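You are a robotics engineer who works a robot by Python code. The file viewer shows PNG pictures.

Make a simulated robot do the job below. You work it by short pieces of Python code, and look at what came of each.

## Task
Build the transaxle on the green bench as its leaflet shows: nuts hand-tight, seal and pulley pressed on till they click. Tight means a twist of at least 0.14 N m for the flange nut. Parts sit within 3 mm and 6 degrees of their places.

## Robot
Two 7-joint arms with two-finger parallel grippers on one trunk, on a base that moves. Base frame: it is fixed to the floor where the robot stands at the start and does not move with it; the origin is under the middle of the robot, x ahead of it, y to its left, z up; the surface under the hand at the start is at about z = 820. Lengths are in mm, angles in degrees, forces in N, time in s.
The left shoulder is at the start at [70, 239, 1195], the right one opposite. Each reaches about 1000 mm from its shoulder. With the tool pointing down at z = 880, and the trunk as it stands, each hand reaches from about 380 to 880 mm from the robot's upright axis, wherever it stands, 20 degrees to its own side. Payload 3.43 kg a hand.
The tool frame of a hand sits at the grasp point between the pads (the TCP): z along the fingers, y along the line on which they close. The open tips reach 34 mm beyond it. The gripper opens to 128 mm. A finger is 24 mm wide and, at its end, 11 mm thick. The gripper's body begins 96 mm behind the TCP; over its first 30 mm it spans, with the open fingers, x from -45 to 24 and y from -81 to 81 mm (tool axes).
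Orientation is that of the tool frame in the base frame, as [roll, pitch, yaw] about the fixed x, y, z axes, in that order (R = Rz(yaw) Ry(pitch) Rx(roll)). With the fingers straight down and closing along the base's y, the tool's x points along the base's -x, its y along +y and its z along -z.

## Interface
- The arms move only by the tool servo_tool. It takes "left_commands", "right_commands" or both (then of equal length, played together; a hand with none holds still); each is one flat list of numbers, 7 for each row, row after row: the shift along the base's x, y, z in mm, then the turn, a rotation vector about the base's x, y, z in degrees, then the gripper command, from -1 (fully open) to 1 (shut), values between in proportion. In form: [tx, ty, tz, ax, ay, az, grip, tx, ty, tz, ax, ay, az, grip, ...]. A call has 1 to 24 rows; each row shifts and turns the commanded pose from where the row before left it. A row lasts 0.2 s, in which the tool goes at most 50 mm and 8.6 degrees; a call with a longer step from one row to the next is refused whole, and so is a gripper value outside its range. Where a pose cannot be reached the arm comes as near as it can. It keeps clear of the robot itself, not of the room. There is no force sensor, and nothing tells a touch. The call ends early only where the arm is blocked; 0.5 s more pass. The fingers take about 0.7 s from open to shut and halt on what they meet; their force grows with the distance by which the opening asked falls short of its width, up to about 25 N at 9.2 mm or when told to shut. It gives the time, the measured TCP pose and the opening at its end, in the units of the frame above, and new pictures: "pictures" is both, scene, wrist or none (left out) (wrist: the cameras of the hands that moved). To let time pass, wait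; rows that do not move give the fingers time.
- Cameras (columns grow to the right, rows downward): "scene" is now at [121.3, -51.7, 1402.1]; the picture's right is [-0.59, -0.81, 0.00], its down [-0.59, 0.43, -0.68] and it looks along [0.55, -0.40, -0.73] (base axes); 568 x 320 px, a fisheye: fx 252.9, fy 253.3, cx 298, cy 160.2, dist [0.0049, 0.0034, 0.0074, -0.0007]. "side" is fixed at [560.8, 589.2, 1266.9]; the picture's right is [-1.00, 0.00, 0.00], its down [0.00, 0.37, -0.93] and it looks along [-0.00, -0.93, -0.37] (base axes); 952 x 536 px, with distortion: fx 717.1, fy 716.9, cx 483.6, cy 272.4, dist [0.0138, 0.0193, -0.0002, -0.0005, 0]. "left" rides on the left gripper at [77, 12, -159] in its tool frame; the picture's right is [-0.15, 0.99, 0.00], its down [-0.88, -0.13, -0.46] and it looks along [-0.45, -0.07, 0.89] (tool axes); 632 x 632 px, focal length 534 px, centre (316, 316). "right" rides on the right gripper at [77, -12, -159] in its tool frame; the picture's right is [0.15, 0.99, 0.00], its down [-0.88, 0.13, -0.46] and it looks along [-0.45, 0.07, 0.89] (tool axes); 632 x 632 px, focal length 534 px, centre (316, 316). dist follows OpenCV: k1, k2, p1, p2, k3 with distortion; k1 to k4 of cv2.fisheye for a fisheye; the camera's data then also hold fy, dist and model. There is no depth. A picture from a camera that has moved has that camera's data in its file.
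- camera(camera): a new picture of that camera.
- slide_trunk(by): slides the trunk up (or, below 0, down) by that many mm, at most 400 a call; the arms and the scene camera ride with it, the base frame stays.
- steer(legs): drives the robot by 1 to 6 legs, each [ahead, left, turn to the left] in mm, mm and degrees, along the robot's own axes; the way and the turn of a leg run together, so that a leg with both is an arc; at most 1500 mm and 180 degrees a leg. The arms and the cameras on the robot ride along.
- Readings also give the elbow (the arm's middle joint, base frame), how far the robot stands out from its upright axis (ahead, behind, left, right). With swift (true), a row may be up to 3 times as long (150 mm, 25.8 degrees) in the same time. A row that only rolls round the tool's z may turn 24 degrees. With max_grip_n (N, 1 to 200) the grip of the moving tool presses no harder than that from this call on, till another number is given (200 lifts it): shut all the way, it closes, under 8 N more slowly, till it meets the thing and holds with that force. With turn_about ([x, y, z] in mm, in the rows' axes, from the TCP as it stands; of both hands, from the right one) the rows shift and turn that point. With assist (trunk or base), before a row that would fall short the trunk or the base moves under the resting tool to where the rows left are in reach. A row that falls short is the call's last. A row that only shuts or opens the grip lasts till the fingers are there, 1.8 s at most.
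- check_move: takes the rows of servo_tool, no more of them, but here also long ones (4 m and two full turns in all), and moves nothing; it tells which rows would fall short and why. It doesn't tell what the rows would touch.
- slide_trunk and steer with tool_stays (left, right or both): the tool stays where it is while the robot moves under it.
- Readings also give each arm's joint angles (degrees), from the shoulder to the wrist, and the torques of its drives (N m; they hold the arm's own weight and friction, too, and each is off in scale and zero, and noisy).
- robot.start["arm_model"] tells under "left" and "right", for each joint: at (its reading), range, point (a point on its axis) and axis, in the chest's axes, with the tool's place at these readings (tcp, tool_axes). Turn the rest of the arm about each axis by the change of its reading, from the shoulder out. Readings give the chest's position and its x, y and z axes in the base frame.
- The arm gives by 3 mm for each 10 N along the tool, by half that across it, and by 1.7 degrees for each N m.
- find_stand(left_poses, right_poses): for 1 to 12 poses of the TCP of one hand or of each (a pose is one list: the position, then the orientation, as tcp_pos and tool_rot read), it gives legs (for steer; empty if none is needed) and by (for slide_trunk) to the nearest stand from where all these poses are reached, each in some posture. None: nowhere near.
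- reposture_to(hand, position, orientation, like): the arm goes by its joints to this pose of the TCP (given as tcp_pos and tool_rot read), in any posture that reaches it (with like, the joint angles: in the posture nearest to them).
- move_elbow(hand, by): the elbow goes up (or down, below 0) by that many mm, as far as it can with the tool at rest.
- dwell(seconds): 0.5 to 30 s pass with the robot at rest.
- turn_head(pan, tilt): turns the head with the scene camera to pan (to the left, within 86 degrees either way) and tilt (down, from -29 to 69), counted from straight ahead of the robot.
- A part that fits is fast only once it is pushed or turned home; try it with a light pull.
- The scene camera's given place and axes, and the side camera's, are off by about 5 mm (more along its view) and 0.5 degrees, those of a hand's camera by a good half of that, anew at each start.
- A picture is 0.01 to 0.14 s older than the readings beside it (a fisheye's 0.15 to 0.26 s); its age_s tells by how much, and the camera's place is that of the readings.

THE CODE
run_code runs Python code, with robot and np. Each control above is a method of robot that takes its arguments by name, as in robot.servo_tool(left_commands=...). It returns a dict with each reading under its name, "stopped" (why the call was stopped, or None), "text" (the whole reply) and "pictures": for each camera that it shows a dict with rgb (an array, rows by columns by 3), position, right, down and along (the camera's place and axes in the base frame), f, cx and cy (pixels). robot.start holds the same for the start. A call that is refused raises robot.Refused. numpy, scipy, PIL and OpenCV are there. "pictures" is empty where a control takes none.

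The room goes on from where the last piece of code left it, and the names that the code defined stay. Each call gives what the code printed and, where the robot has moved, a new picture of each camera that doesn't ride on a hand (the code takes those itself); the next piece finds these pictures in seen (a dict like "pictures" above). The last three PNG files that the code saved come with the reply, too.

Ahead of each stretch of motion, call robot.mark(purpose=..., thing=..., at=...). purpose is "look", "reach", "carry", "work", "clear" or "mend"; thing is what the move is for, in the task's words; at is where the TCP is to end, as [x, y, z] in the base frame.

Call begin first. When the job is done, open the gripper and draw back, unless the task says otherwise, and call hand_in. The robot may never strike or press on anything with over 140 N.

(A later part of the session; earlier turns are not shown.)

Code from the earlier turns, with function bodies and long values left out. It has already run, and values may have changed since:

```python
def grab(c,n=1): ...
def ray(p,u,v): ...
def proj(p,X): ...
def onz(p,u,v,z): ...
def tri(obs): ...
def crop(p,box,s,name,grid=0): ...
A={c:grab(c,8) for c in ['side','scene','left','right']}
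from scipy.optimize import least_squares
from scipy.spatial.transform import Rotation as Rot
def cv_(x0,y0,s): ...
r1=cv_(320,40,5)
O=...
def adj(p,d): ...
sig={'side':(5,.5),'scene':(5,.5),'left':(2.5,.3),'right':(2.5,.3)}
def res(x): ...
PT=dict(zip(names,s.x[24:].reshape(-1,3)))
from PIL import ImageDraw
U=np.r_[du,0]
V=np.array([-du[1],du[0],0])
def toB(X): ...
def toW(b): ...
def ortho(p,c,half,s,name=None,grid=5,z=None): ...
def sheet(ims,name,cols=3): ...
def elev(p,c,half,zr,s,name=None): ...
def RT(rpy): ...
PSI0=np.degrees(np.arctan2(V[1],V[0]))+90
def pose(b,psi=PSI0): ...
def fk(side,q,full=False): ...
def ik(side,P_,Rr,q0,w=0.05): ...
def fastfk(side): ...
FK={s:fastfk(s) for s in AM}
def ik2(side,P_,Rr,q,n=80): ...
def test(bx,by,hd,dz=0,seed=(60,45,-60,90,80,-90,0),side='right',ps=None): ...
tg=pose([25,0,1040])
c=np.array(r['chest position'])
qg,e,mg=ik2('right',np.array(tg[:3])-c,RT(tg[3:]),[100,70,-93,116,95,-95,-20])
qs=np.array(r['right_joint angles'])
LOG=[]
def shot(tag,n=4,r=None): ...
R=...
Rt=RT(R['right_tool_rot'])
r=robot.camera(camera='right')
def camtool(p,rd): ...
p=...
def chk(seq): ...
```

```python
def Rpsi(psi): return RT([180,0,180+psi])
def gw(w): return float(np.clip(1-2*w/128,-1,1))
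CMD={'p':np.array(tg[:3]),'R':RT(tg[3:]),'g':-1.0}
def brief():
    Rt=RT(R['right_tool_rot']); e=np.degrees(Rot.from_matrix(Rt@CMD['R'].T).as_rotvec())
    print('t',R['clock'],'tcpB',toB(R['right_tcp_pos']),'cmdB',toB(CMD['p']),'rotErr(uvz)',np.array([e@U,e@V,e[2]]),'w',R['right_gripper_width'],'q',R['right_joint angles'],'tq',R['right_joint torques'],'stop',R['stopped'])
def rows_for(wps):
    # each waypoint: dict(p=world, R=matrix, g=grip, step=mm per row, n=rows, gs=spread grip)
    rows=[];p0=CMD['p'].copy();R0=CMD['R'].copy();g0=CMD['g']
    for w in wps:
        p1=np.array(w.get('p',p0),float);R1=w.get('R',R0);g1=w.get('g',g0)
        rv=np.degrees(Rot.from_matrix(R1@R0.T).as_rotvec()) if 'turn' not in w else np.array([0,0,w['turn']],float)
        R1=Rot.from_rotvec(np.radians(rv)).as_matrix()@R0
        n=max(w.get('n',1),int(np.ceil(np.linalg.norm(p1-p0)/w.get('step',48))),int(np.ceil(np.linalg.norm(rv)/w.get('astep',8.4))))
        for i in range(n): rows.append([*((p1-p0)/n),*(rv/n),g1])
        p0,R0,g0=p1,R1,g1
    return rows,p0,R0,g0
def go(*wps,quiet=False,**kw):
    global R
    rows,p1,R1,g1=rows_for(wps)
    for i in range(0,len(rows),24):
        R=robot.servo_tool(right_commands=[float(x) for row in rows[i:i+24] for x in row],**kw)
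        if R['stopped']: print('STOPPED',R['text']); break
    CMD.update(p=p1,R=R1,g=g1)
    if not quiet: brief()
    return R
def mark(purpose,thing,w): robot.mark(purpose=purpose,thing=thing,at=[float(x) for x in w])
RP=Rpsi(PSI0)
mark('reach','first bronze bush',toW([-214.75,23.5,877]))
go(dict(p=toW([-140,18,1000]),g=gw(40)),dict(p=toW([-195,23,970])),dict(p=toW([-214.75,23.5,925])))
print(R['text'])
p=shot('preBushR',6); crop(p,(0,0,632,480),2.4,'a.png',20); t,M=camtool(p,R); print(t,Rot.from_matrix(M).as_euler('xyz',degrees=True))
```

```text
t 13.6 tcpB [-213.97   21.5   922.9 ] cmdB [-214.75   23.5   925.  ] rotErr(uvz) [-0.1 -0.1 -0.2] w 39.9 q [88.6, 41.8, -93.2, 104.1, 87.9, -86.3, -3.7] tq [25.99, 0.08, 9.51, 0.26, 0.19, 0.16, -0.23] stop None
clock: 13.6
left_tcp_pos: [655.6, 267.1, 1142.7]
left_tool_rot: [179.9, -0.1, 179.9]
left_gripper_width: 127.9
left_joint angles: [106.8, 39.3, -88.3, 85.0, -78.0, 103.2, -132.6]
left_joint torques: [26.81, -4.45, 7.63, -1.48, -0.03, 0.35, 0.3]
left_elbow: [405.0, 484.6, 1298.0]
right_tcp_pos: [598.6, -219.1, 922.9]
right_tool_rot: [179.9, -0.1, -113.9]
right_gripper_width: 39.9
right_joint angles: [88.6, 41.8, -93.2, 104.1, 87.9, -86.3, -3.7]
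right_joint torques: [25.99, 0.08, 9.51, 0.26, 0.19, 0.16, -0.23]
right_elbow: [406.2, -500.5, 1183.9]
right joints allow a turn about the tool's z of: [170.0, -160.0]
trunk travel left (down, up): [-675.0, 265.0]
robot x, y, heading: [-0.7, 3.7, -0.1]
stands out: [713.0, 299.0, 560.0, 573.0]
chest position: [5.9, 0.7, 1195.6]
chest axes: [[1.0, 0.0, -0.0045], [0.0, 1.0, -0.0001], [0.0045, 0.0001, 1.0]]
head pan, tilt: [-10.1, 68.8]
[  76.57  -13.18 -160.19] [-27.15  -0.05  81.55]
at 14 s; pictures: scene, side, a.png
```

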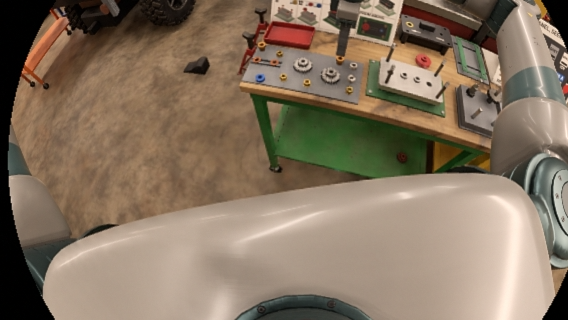

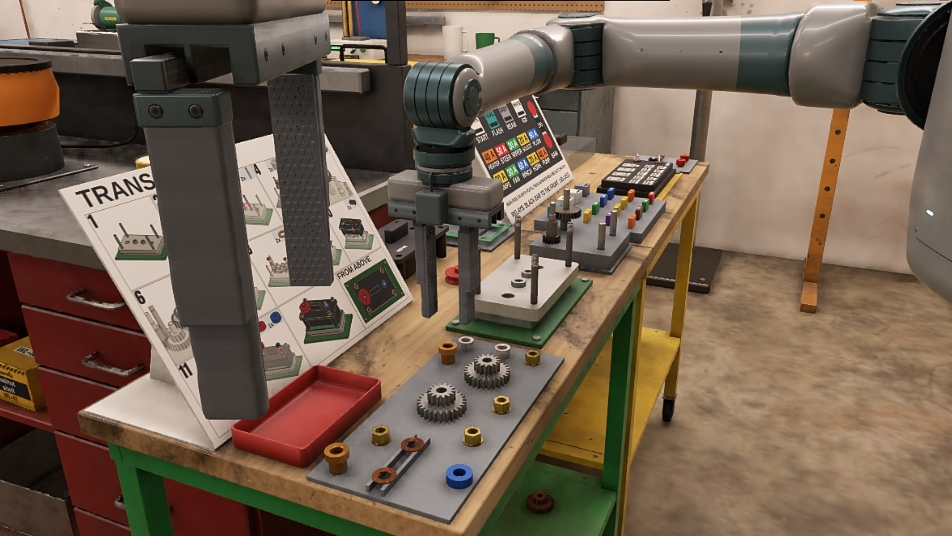

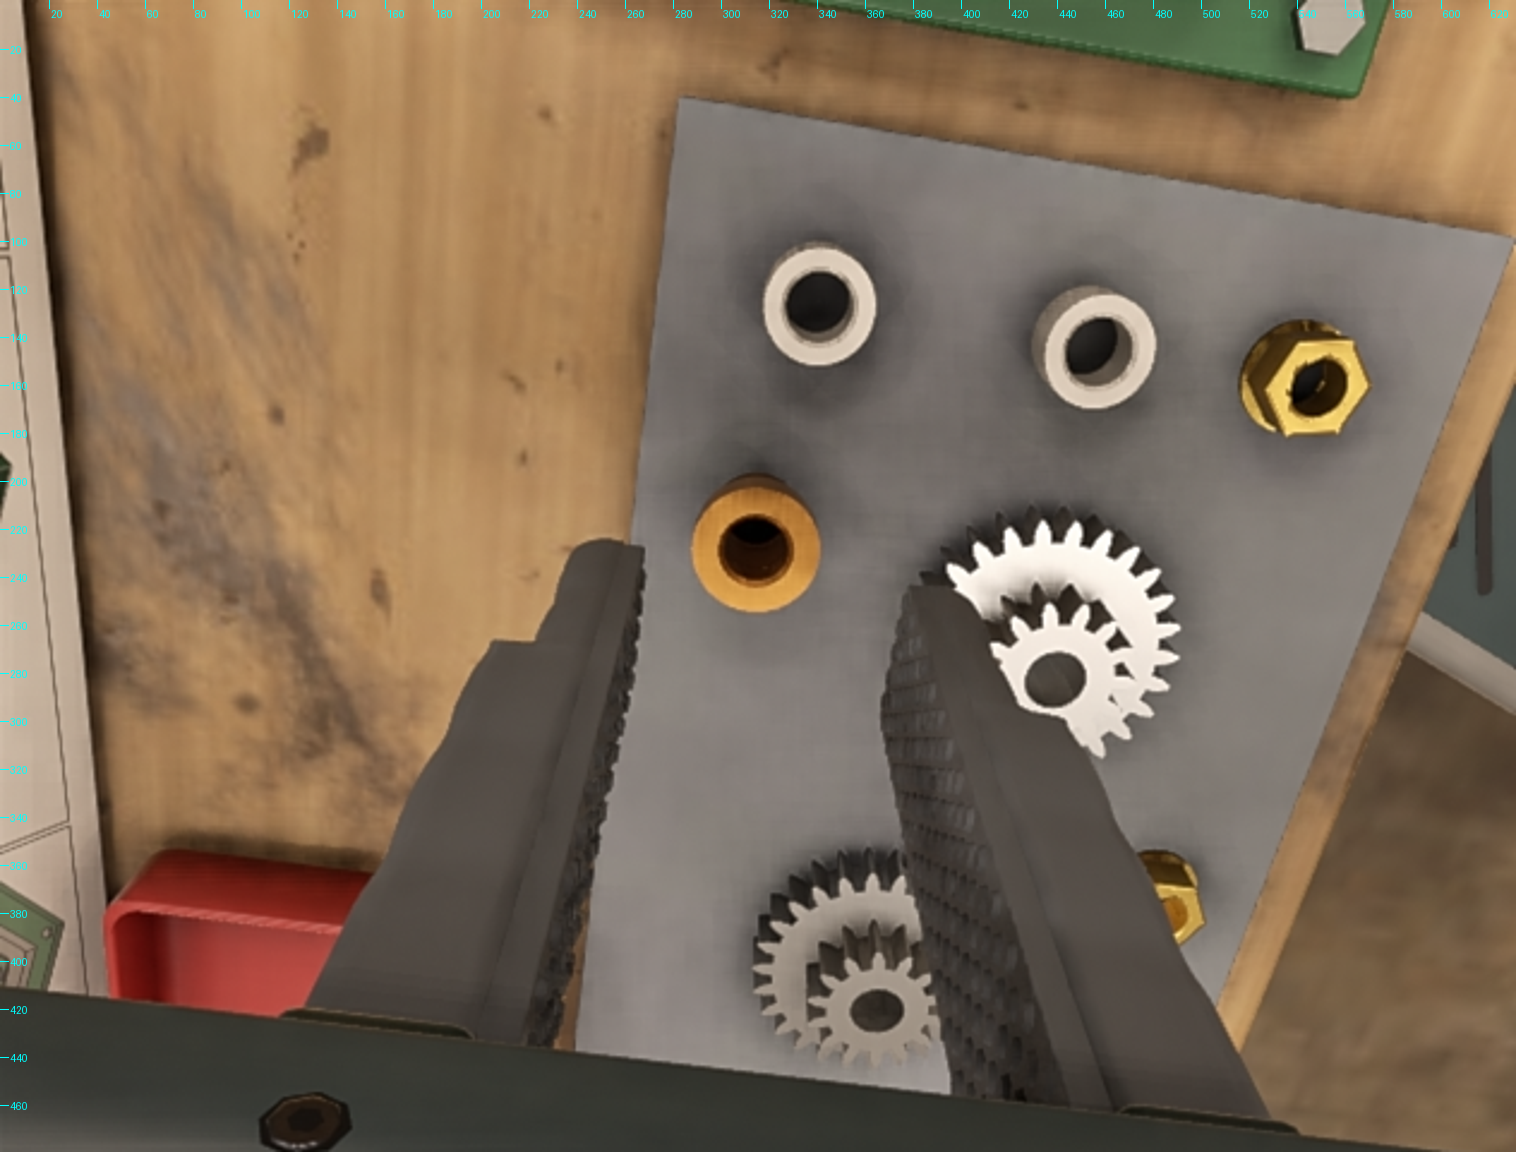

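```python
from scipy.ndimage import map_coordinates, gaussian_filter1d
def fitc(p,X,r,dr=2.5,pol=0,arc=None,ch=None,it=3,show=False,fixr=False):
    # horizontal circle edge near X (world), radius r. pol +1: brighter outside. arc: list of (deg0,deg1) in bench angles
    X=np.array(X,float).copy(); img=p['rgb'].astype(float)
    g=img.mean(2) if ch is None else img@np.array(ch,float)
    th=np.arange(0,360,4.)
    if arc: th=np.concatenate([np.arange(a,b,3.) for a,b in arc])
    th=np.radians(th); D=np.cos(th)[:,None]*U+np.sin(th)[:,None]*V
    r0=r
    for k in range(it):
        w=dr if k==0 else max(0.9,dr/2/k)
        rs=np.arange(r-w,r+w+1e-6,.05)
        uv=proj(p,(X+D[:,None,:]*rs[None,:,None]).reshape(-1,3))
        prof=map_coordinates(g,[uv[:,1],uv[:,0]],order=3,mode='nearest').reshape(len(th),-1)
        gr=gaussian_filter1d(prof,4,axis=1,order=1,mode='nearest'); gr=np.abs(gr) if pol==0 else gr*pol
        i=gr.argmax(1); s=gr.max(1); ok=(s>.25*np.percentile(s,75))&(i>0)&(i<len(rs)-1)
        xy=np.c_[np.cos(th),np.sin(th)]*rs[i][:,None]; xy=xy[ok]
        f=lambda z:np.linalg.norm(xy-z[:2],axis=1)-(r0 if fixr else z[2])
        z=least_squares(f,[0,0,r],loss='cauchy',f_scale=.2).x; e=f(z)
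        X=X+U*z[0]+V*z[1]; r=r0 if fixr else z[2]
    q=(float(np.median(np.abs(e))),float(np.sum(np.abs(e)<.3)/len(th)))
    if show:
        h=r+6; s_=150/h; im=ortho(p,X,h,s_,grid=0); d=ImageDraw.Draw(im)
        for a in np.radians(np.arange(0,360,12)):
            x,y=(h+r*np.cos(a))*s_,(h-r*np.sin(a))*s_; d.ellipse([x-1,y-1,x+1,y+1],fill=(0,255,0))
        d.text((3,3),f'{show} r={r:.2f} q={q[1]:.2f}',fill=(0,255,255)); SH.append(im)
    return X,r,q
SH=[]
RB=(1,0,-1)
spec={'H1':(9.8,1,None),'H4':(9.8,1,None),'B2':(6.8,1,None),'B3':(6.8,1,None),'pulley':(4.8,1,None),'spB':(10,-1,None),'spF':(10,-1,None),'bushR':(12,-1,RB),
'studFR':(4.8,0,None),'studBR':(4.8,0,None),'studFL':(4.8,0,None),'studBL':(4.8,0,None),'gearR':(5.8,1,None),'gearL':(5.8,1,None),'nut1':(5.4,1,None)}
vis={0:['H1','H4','B2','B3','pulley','spB','studFR','studBR'],1:['H1','H4','B2','B3','pulley','spB','spF','nut1','studFR','studBR','studFL','studBL'],2:['spB','spF','bushR','gearR','gearL','nut1']}
OB={}
for i,ns in vis.items():
    p=LOG[i]
    for n in ns:
        r_,pol,ch=spec[n]; X,rr,q=fitc(p,PT[n],r_,3.5 if r_>6 else 2.8,pol,ch=ch,show=f'{i} {n}'); OB[i,n]=proj(p,X)[0]; print(i,n,toB(X),round(rr,2),np.round(q,2))
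sheet(SH,'a.png',6)
```

```text
0 H1 [-64.91  -0.7  863.92] 9.17 [0.15 0.93]
0 H4 [ 58.05  -1.65 865.86] 9.5 [0.15 0.91]
0 B2 [-24.51  -0.93 871.3 ] 6.29 [0.18 0.72]
0 B3 [ 15.47  -1.06 871.13] 6.88 [0.1  0.82]
0 pulley [ 60.02 133.33 842.49] 4.94 [0.05 0.99]
0 spB [-170.28   16.61  839.26] 10.24 [0.1  0.99]
0 studFR [ 79.16 -44.8  935.91] 4.28 [0.1  0.81]
0 studBR [ 80.11  41.73 936.23] 4.01 [0.09 0.88]
1 H1 [-64.42   2.28 863.92] 9.41 [0.1  0.86]
1 H4 [ 58.06   1.64 865.86] 9.76 [0.1  0.78]
1 B2 [-23.96   2.17 871.3 ] 6.34 [0.15 0.74]
1 B3 [ 16.92   2.04 871.13] 6.45 [0.16 0.68]
1 pulley [ 60.52 136.71 842.49] 5.12 [0.05 1.  ]
1 spB [-170.57   19.87  839.26] 10.24 [0.1 1. ]
1 spF [-170.49  -32.41  839.74] 10.23 [0.1 1. ]
1 nut1 [-171.06  -74.31  839.19] 5.29 [0.1  0.94]
1 studFR [ 80.7  -41.86 935.91] 4.11 [0.11 0.68]
1 studBR [ 81.57  43.73 936.23] 5.0 [0.16 0.58]
1 studFL [-79.69 -41.74 935.8 ] 6.59 [0.23 0.3 ]
1 studBL [-78.44  44.78 936.81] 6.41 [0.2  0.36]
2 spB [-168.48   18.83  839.26] 10.14 [0.05 1.  ]
2 spF [-168.78  -33.36  839.74] 10.11 [0.05 1.  ]
2 bushR [-211.67   24.27  850.68] 12.1 [0.05 1.  ]
2 gearR [-229.04  -37.73  851.52] 6.01 [0.05 1.  ]
2 gearL [-313.94  -18.04  851.53] 6.05 [0.05 1.  ]
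2 nut1 [-169.21  -75.46  839.19] 5.35 [0.05 0.78]
at 14 s; pictures: a.png
```

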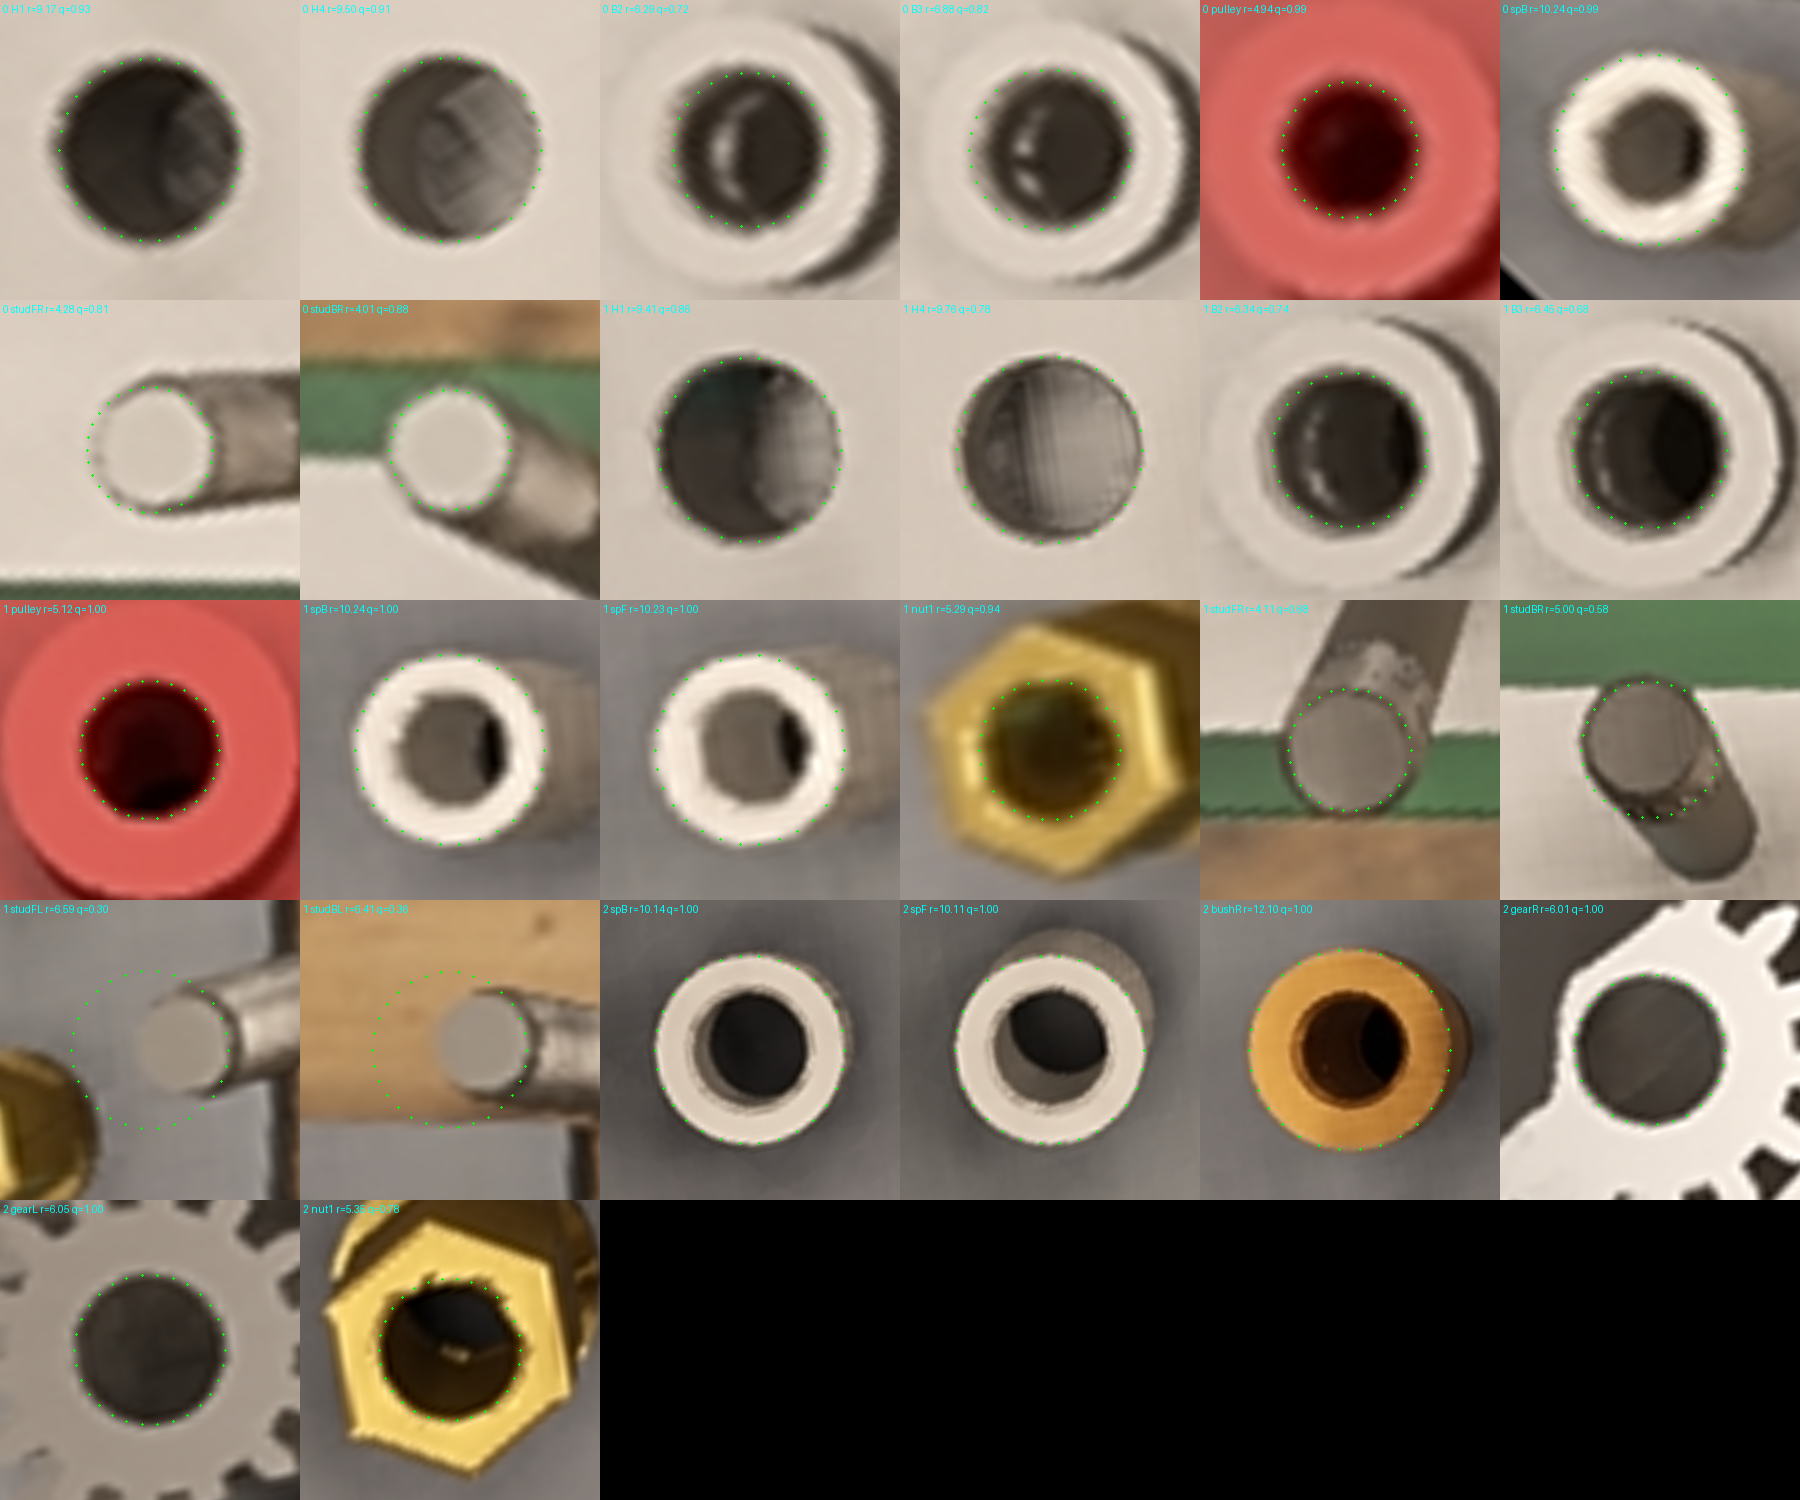

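```python
c2=cv_(0,0,2); c24=cv_(0,0,2.4)
OB[1,'studFL']=np.array(c2(727,778));OB[1,'studBL']=np.array(c2(437,740));OB[1,'studBR']=np.array(c2(483,164));OB[0,'studFR']=np.array(r1(843,514))
OB[1,'boltFR']=np.array(c2(879,71));OB[0,'boltFR']=np.array(r1(569,194));OB[0,'boltFL']=np.array(r1(1533,909))
OB[2,'matBR']=np.array(c24(679,98));OB[1,'matBR']=np.array(c2(464,724));OB[2,'matFR']=np.array(c24(1514,238));OB[1,'matFR']=np.array(c2(833,769))
PT['matBR']=toW([-143,48,825])
for n in O:
    if 'right' in O[n] and (0,n) not in OB: OB[0,n]=np.array(O[n]['right'])
pp=LOG[2]
sheet([crop(pp,(245,215,295,265),12,None,5),crop(pp,(355,230,405,310),12,None,5)],'a.png',2)
FING=[(1,-1,127.9,148.2,210.5),(-1,-1,127.9,148.2,270),(1,1,127.9,491.7,259.8),(-1,1,127.9,474.8,313),(1,-1,39.9,267.4,227.4),(1,1,39.9,379.1,243.7)]
t0=np.array([77,-12.5,-160.]); M0=Rot.from_euler('xyz',[-27.1,0,81.5],degrees=True).as_matrix()
def mkcam(P_,Rt,t,M):
    W=Rt@M; return dict(position=P_+Rt@t,right=W[:,0],down=W[:,1],along=W[:,2],f=534.4,cx=316.,cy=316.)
def rv(d): return Rot.from_rotvec(np.radians(d)).as_matrix()
def basepose(p,mode):
    if mode=='tcp': return np.array(p['rd']['right_tcp_pos']),RT(p['rd']['right_tool_rot'])
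    W=np.array([p['right'],p['down'],p['along']]).T; Rt=Rot.from_matrix(W@M0.T).as_matrix(); return p['position']-Rt@t0,Rt
def BA(mode='cam',sp=1.0,sr=.15,verbose=True):
    global MT,MM,TP
    idx=sorted({i for i,_ in OB}); ns=list(PT); ni={n:k for k,n in enumerate(ns)}
    oc=['side','scene','left']
    ob={i:[(ni[n],uv) for (j,n),uv in OB.items() if j==i] for i in idx}
    ob={i:(np.array([a for a,_ in v]),np.array([b for _,b in v])) for i,v in ob.items()}
    oo={c:(np.array([ni[n] for n in O if c in O[n]]),np.array([O[n][c] for n in O if c in O[n]])) for c in oc}
    bp={i:basepose(LOG[i],mode) for i in idx}; X0=np.array([PT[n] for n in ns]); F=np.array(FING)
    k0=8+18; k1=k0+6*len(idx)
    def f(x):
        t=t0+x[:3];M=rv(x[3:6])@M0;X=x[k1:].reshape(-1,3)
        r=[x[:3]/3,x[3:6]/.35,[(x[6]-2.5)/2,x[7]/.5],(X-X0).ravel()/20]
        r.append(((proj(mkcam(np.zeros(3),np.eye(3),t,M),np.c_[F[:,0]*(12+x[7]),F[:,1]*(F[:,2]+x[6])/2,np.full(len(F),34)])-F[:,3:])/.5).ravel())
        for k,c in enumerate(oc):
            d=x[8+6*k:14+6*k]; r+=[d[:3]/(sig[c][0]*(2 if c=='scene' else 1)),d[3:]/sig[c][1],((proj(adj(A[c],d),X[oo[c][0]])-oo[c][1])/(.4 if c!='scene' else .7)).ravel()]
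        for k,i in enumerate(idx):
            d=x[k0+6*k:k0+6*k+6]; r+=[d[:3]/sp,d[3:]/sr,((proj(mkcam(bp[i][0]+d[:3],rv(d[3:])@bp[i][1],t,M),X[ob[i][0]])-ob[i][1])/.35).ravel()]
        for g in SAME:
            z=np.array([X[ni[n],2] for n in g]); r.append((z-z.mean())/.25)
        return np.concatenate(r)
    s=least_squares(f,np.r_[np.zeros(6),2.5,0,np.zeros(k1-8),X0.ravel()],loss='soft_l1',x_scale='jac',max_nfev=30); x=s.x
    MT=t0+x[:3];MM=rv(x[3:6])@M0
    TP={i:(bp[i][0]+x[k0+6*k:k0+6*k+3],rv(x[k0+6*k+3:k0+6*k+6])@bp[i][1]) for k,i in enumerate(idx)}
    if verbose:
        print(mode,'cost',round(s.cost,1),'mount',x[:8]); print(x[8:k0].reshape(-1,6))
        for k,i in enumerate(idx): print(i,LOG[i]['tag'],x[k0+6*k:k0+6*k+6],'true-reading(B)',toB(TP[i][0])-toB(LOG[i]['rd']['right_tcp_pos']))
    return dict(zip(ns,x[k1:].reshape(-1,3))),{c:adj(A[c],x[8+6*k:14+6*k]) for k,c in enumerate(oc)}
SAME=[['H1','H4'],['B2','B3'],['studFL','studFR','studBL','studBR'],['nut1','nut2','nut3','nut4'],['spB','spF'],['gearR','gearL'],['bushL','bushR'],['boltFL','boltBL','boltFR'],['pinA','pinB'],['wash1','wash2'],['covFR','covFL','covAx','covIn']]
P1,_=BA('tcp'); P2,C1=BA('cam')
for n in P2: print(n,toB(P1[n]),toB(P2[n]))
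```

```text
tcp cost 45.0 mount [-1.57  0.03  1.59 -0.03 -0.07  0.06  2.61 -0.25]
[[-4.02 -1.71  3.28 -0.13 -0.05 -0.13]
 [-2.75  3.84 12.58  0.01  0.48 -0.02]
 [ 1.14 -3.12 -1.5  -0.07 -0.01 -0.21]]
0 start [ 0.05 -0.06 -0.55 -0.02 -0.01 -0.04] true-reading(B) [ 0.04  0.07 -0.55]
1 overH [-1.02 -0.22  1.08 -0.01  0.06  0.07] true-reading(B) [ 0.61 -0.84  1.08]
2 preBushR [ 0.88  0.93 -0.2   0.02 -0.04  0.03] true-reading(B) [-1.21  0.43 -0.2 ]
cam cost 44.2 mount [-1.64 -0.26  1.68 -0.11 -0.06  0.05  2.57 -0.26]
[[-3.13 -1.73  3.88 -0.11 -0.   -0.13]
 [-2.04  3.77 13.41  0.03  0.52 -0.03]
 [ 1.54 -2.97 -1.23 -0.07 -0.02 -0.22]]
0 start [ 0.05 -0.47 -0.16  0.02 -0.08  0.02] true-reading(B) [ 0.19  0.99 -0.34]
1 overH [-0.51  0.29  0.29 -0.07  0.06 -0.01] true-reading(B) [ 0.9  -0.14  1.4 ]
2 preBushR [ 0.3   0.67 -0.13  0.01 -0.02  0.05] true-reading(B) [-1.32  0.87  0.12]
boltFL [-113.03  -59.97  832.16] [-113.21  -59.59  832.27]
boltBL [-111.95   62.1   832.08] [-112.11   62.52  832.19]
boltFR [114.92 -61.35 832.08] [114.92 -60.94 832.19]
studFR [ 78.88 -43.15 935.51] [ 78.97 -42.58 935.62]
studBR [ 79.68  43.2  935.62] [ 79.78  43.79 935.72]
studFL [-77.28 -42.   935.48] [-77.37 -41.49 935.59]
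studBL [-76.21  44.2  935.58] [-76.22  44.79 935.68]
H1 [-65.5    1.05 863.59] [-65.59   1.51 863.68]
B2 [-25.27   0.86 870.82] [-25.32   1.34 870.89]
B3 [ 15.24   0.7  870.81] [ 15.22   1.18 870.88]
H4 [ 56.29   0.19 863.57] [ 56.3    0.66 863.66]
pulley [ 59.1  134.8  842.17] [ 59.09 135.26 842.09]
spB [-170.7    18.49  839.31] [-170.9    18.89  839.45]
spF [-171.06  -33.46  839.33] [-171.29  -33.09  839.5 ]
bushR [-213.73   23.87  850.13] [-213.95   24.29  850.27]
bushL [-454.13   26.01  850.11] [-454.42   26.45  850.26]
gearR [-230.8   -37.68  851.4 ] [-231.05  -37.28  851.6 ]
gearL [-315.06  -18.15  851.43] [-315.35  -17.72  851.64]
nut1 [-171.39  -75.09  839.26] [-171.64  -74.73  839.49]
nut2 [-289.15  -80.43  839.3 ] [-289.41  -80.05  839.52]
nut3 [-357.62  -75.75  839.23] [-357.88  -75.35  839.45]
nut4 [-394.11   13.52  839.25] [-394.39   13.92  839.46]
wash1 [-398.65  -27.07  836.3 ] [-398.93  -26.67  836.5 ]
wash2 [-453.52  -26.47  836.26] [-453.8   -26.06  836.46]
seal [-421.6   -90.96  836.67] [-421.87  -90.56  836.92]
inshaft [211.57  29.18 923.97] [211.65  29.75 924.01]
axle [292.05  28.9  927.54] [292.14  29.47 927.57]
pinA [211.19 -60.51 898.06] [211.26 -60.01 898.15]
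pinB [292.31 -60.38 898.05] [292.42 -59.92 898.14]
covFR [144.53 213.71 875.25] [144.58 214.2  875.07]
covFL [-11.64 209.24 875.19] [-11.62 209.76 875.02]
covAx [120.2  255.89 875.24] [120.26 256.35 875.05]
covIn [ -1.56 252.55 875.23] [ -1.5  253.02 875.05]
gasFL [224.38 165.83 835.28] [224.42 166.21 835.18]
gasFR [310.12 165.23 836.1 ] [310.14 165.6  836.02]
plFL [-124.29  -70.52  826.78] [-124.53  -70.15  826.99]
plBL [-122.29   72.27  826.21] [-122.42   72.73  826.25]
plFR [125.24 -71.42 827.31] [125.23 -71.04 827.42]
matFR [-141.72 -108.15  824.73] [-141.97 -107.83  824.96]
matFL [-474.71 -105.67  824.61] [-474.98 -105.26  824.87]
matBL [-474.35   49.45  824.66] [-474.63   49.88  824.81]
matBR [-141.12   48.16  824.33] [-141.32   48.54  824.42]
at 14 s; pictures: a.png
```

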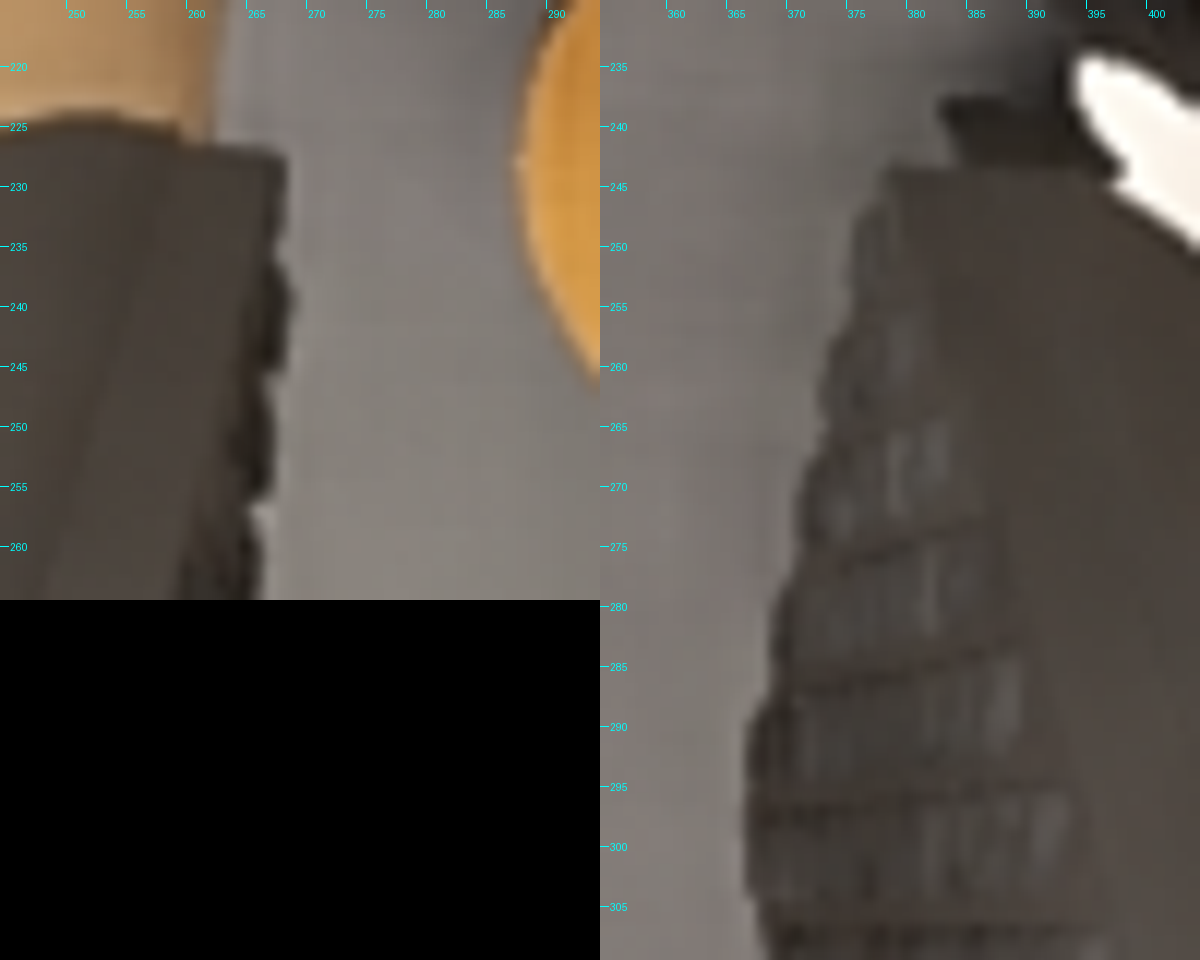

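```python
PT.update(P2); CS=C1['side']; BA_=BA('cam',verbose=False)
def cal(p,d=np.zeros(3)):
    P_,Rt=basepose(p,'cam'); q=dict(p); q.update(mkcam(P_+d,Rt,MT,MM)); q['tcp']=P_+d; q['Rt']=Rt; return q
def look(tag,n=4): return cal(shot(tag,n))
def rel(d,**kw): return dict(p=CMD['p']+U*d[0]+V*d[1]+np.array([0,0,d[2]]),**kw)
def vB(d): return np.array([d@U,d@V,d[2]])
tgt=PT['bushR'].copy(); tgt[2]=877.3
d=tgt-TP[2][0]; print(vB(d))
go(dict(p=CMD['p']+d,step=25))
p=look('atBushR'); print('camTCP',toB(p['tcp']))
SH=[]
for n,r_,ch in[('bushR',12.1,RB),('spB',10.1,None),('spF',10.1,None)]:
    X,rr,q=fitc(p,PT[n],r_,2.5,-1,ch=ch,show=n); OB[len(LOG)-1,n]=proj(p,X)[0]; print(n,toB(X),rr,q,'rel tcp',vB(X-p['tcp']))
sheet(SH,'b.png',3); crop(p,(100,0,632,400),2.4,'a.png',20)
```

```text
[  1.3    1.89 -45.71]
t 14.5 tcpB [-214.15   25.9   878.1 ] cmdB [-213.45   25.39  879.29] rotErr(uvz) [-0.1 -0.1 -0.2] w 39.9 q [84.9, 41.5, -95.0, 102.7, 84.3, -82.7, -4.4] tq [25.78, 0.57, 8.61, 0.88, -0.01, 0.31, -0.21] stop None
camTCP [-213.84   26.27  878.79]
bushR [-213.1    25.55  850.27] 11.50681658219741 (0.382279156696435, 0.34444444444444444) rel tcp [  0.74  -0.72 -28.52]
spB [-170.88   20.05  839.45] 10.079609535499904 (0.043798153814536, 1.0) rel tcp [ 42.96  -6.23 -39.35]
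spF [-171.26  -32.08  839.5 ] 10.082632225305892 (0.048358509004803096, 1.0) rel tcp [ 42.58 -58.36 -39.29]
at 15 s; pictures: scene, side, b.png, a.png
```

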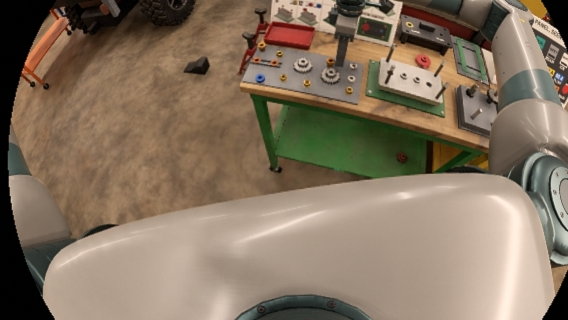

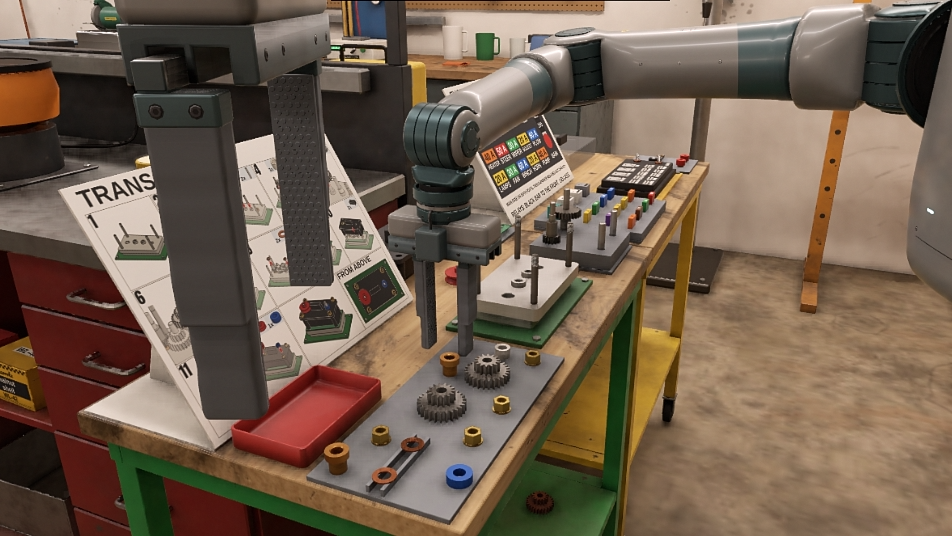

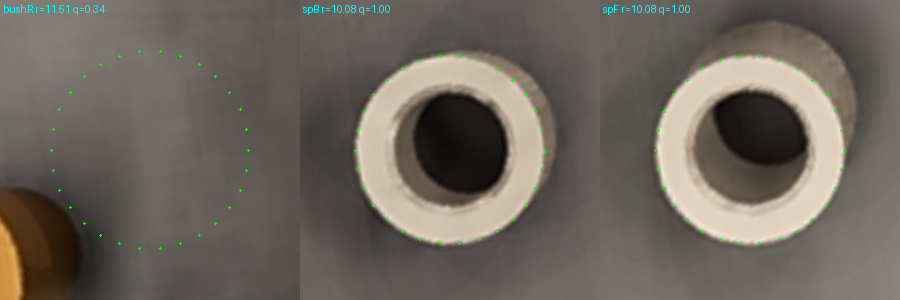

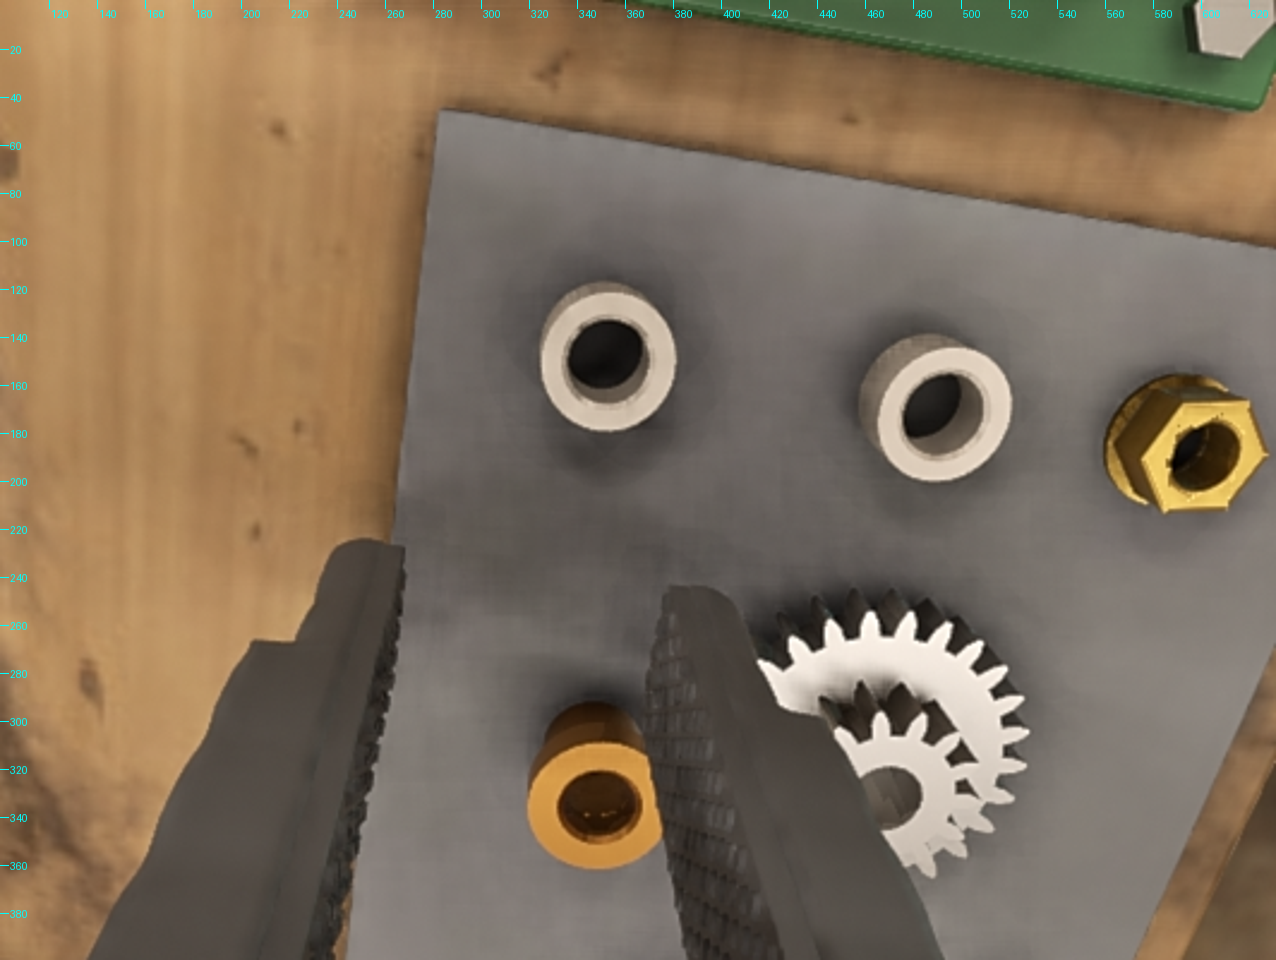

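```python
del OB[3,'bushR']
SH=[]
X0_=onz(p,*cv_(100,0,2.4)(599,806),850.27)
X,rr,q=fitc(p,X0_,12.1,2.5,-1,ch=RB,arc=[(-20,200)],show='bush'); print(toB(X),rr,q)
Xi,rr,q=fitc(p,X0_,7.2,1.5,1,show='bush in'); print(toB(Xi),rr,q)
Xg,rr,q=fitc(p,PT['gearR'],6,1.5,1,arc=[(-170,30)],show='gear',fixr=True); print(toB(Xg),rr,q)
Xn,rr,q=fitc(p,PT['nut1'],5.35,2,1,show='nut'); print(toB(Xn),rr,q); OB[3,'nut1']=proj(p,Xn)[0]
sheet(SH,'b.png',4)
s1=grab('side',4)
def cside(s): q=dict(CS); q['rgb']=s['rgb']; return q
sheet([crop(A['side'],(400,300,560,440),5,None,10),crop(s1,(400,300,560,440),5,None,10)],'a.png',2)
print(proj(CS,X),proj(CS,PT['bushR']))
```

```text
[-240.13   10.04  850.27] 12.080465670598086 (0.04792884248000728, 1.0)
[-240.25    9.99  850.27] 7.095967064484159 (0.04479387630417442, 1.0)
[-231.25  -36.36  851.6 ] 6 (0.04642955810754135, 1.0)
[-171.68  -73.87  839.49] 5.395663468557335 (0.054453736225990035, 0.6777777777777778)
[[448.17 356.35]] [[447.18 345.09]]
at 15 s; pictures: b.png, a.png
```

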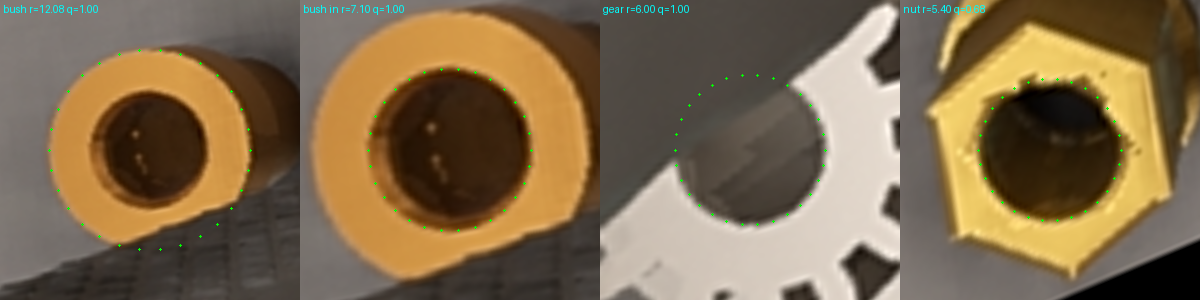

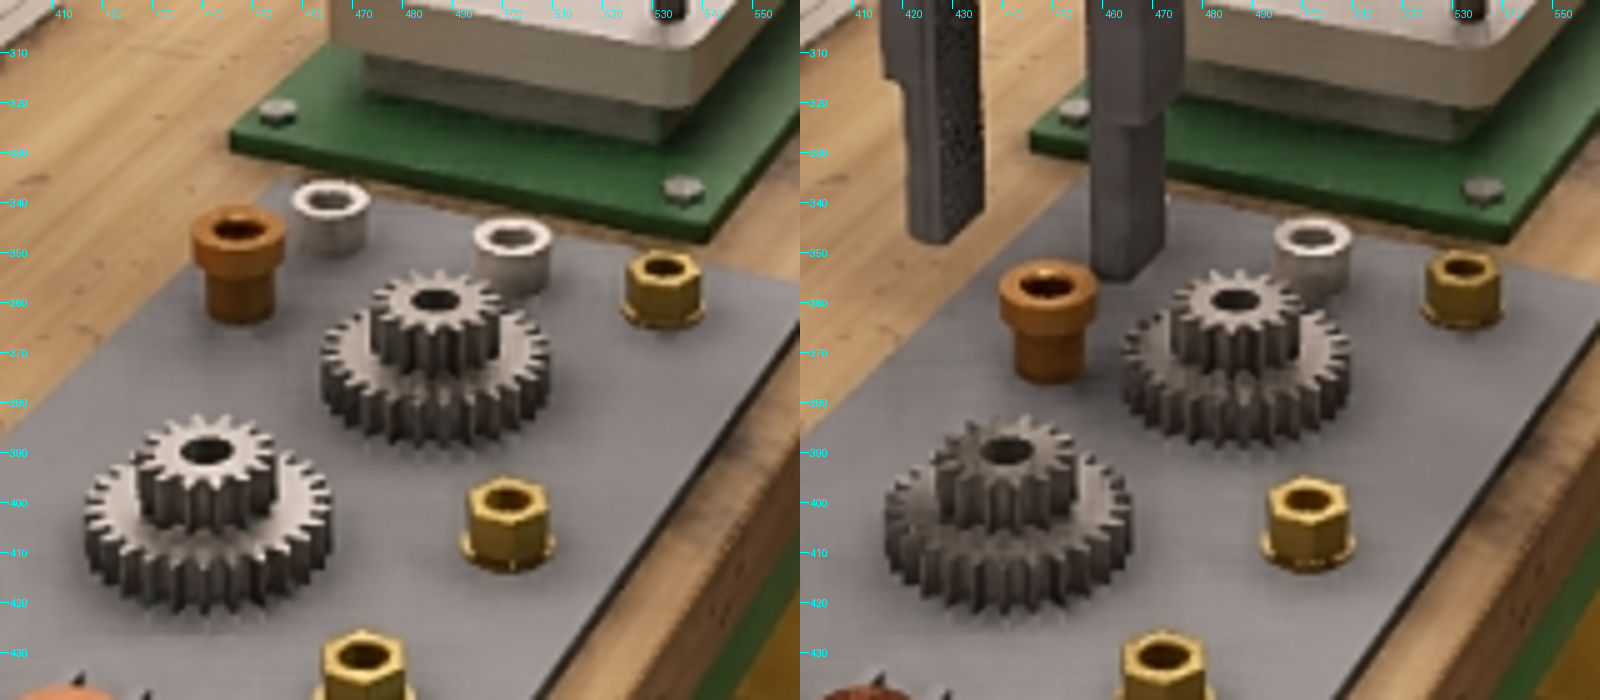

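```python
bushNew=X-(p['tcp']*0)+V*(-1.0)
off=CMD['p']-(p['tcp']-V*1.0); print('cmd-true',vB(off))
mark('mend','first bronze bush, at its new place',[bushNew[0],bushNew[1],877.3])
w=bushNew+off; 
go(rel([0,0,16],g=gw(33)),dict(p=[w[0],w[1],894+off[2]],n=2),dict(p=[w[0],w[1],890+off[2]],n=1))
p=look('preBushR2'); print('camTCP',toB(p['tcp']))
SH=[]
X,rr,q=fitc(p,bushNew,12.1,3,-1,ch=RB,show='bush'); print(toB(X),rr,q,'rel',vB(X-p['tcp']))
for n,r_,ch in[('spB',10.1,None),('spF',10.1,None)]:
    Xs,rr,q=fitc(p,PT[n],r_,2.5,-1,ch=ch,show=n); OB[len(LOG)-1,n]=proj(p,Xs)[0]; print(n,vB(Xs-PT[n]),rr,q)
crop(p,(100,0,632,400),2,'a.png',20)
```

```text
cmd-true [0.39 0.11 0.49]
t 15.8 tcpB [-240.02    7.22  891.  ] cmdB [-239.75    9.15  890.49] rotErr(uvz) [-0.1 -0.2 -0.2] w 32.8 q [86.9, 38.5, -95.5, 103.8, 85.7, -83.4, -0.6] tq [26.26, 0.03, 8.88, -0.03, 0.01, 0.4, -0.22] stop None
camTCP [-238.99    7.51  889.21]
[-239.31    8.2   850.27] 11.940409674864581 (0.04776814748765634, 0.8888888888888888) rel [ -0.31   0.69 -38.94]
spB [ 0.47 -0.78  0.  ] 10.028890914564323 (0.024996393233920777, 1.0)
spF [ 0.45 -0.59  0.  ] 10.018510218380346 (0.043272152182160184, 1.0)
at 16 s; pictures: scene, side, a.png
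```

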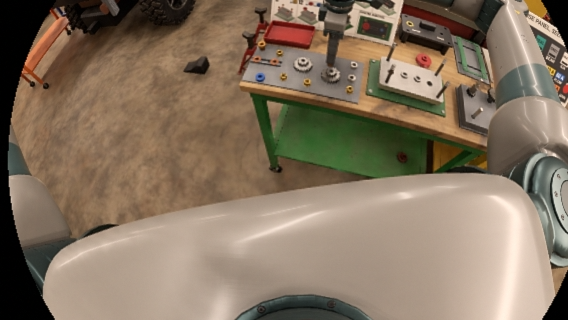

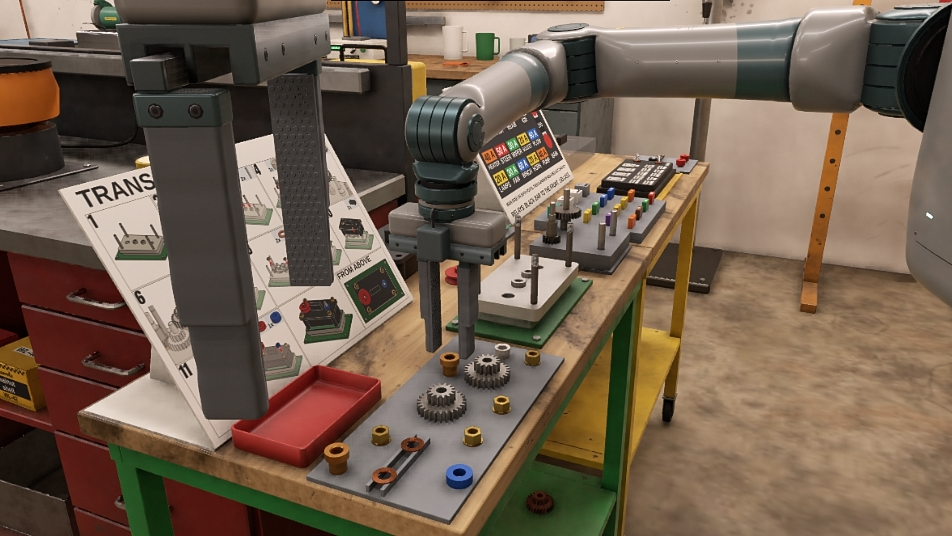

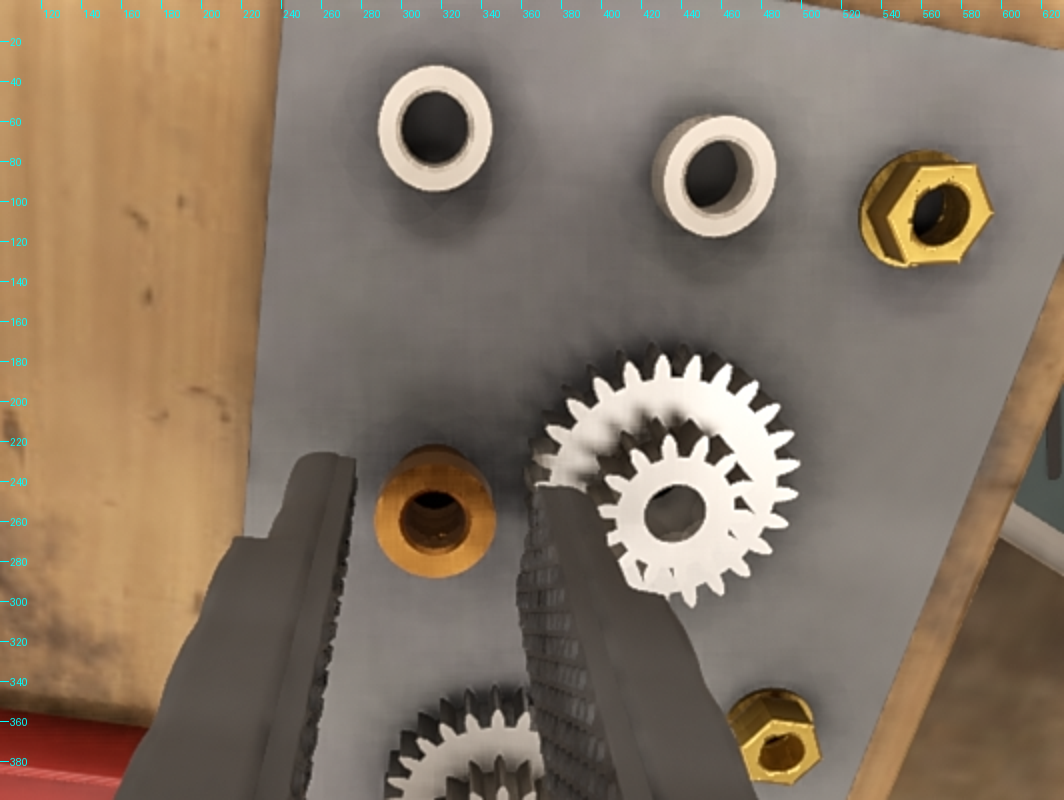

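```python
mark('reach','first bronze bush',toW([-240,9.5,877.3]))
go(rel([-.3,.8,-12.5],n=2),dict(g=1.0,n=1))
p=look('gripBushR'); print('camTCP',toB(p['tcp']))
SH=[]
X,rr,q=fitc(p,bushNew,7.1,2,1,show='bush'); print(toB(X),rr,q,'rel',vB(X-p['tcp']))
for n,r_,ch in[('spB',10.1,None),('spF',10.1,None)]:
    Xs,rr,q=fitc(p,PT[n],r_,2.5,-1,ch=ch,show=n); OB[len(LOG)-1,n]=proj(p,Xs)[0]; print(n,vB(Xs-PT[n]),rr,q)
Xs,rr,q=fitc(p,PT['gearR'],6,2,1,show='gear'); print(vB(Xs-PT['gearR']),q);OB[len(LOG)-1,'gearR']=proj(p,Xs)[0]
crop(p,(100,0,632,400),2,'a.png',20); sheet(SH,'b.png',4)
```

```text
t 17.1 tcpB [-240.75    9.63  877.  ] cmdB [-240.05    9.95  877.99] rotErr(uvz) [-0.2 -0.2 -0.2] w 22.7 q [85.8, 38.2, -95.8, 102.9, 84.8, -82.6, -1.0] tq [26.45, -0.67, 9.52, 1.45, -0.02, 0.06, -0.25] stop None
camTCP [-239.23   11.01  877.42]
[-239.43   11.16  850.27] 6.835893682196966 (0.09863026456667567, 0.8) rel [ -0.21   0.15 -27.15]
spB [1.26 0.78 0.  ] 10.074846908479781 (0.0012659702393342798, 1.0)
spF [1.29 0.66 0.  ] 10.061699618777082 (0.042770677859323314, 1.0)
[1.03 0.61 0.  ] (0.045311219038098205, 1.0)
at 17 s; pictures: scene, side, a.png, b.png
```

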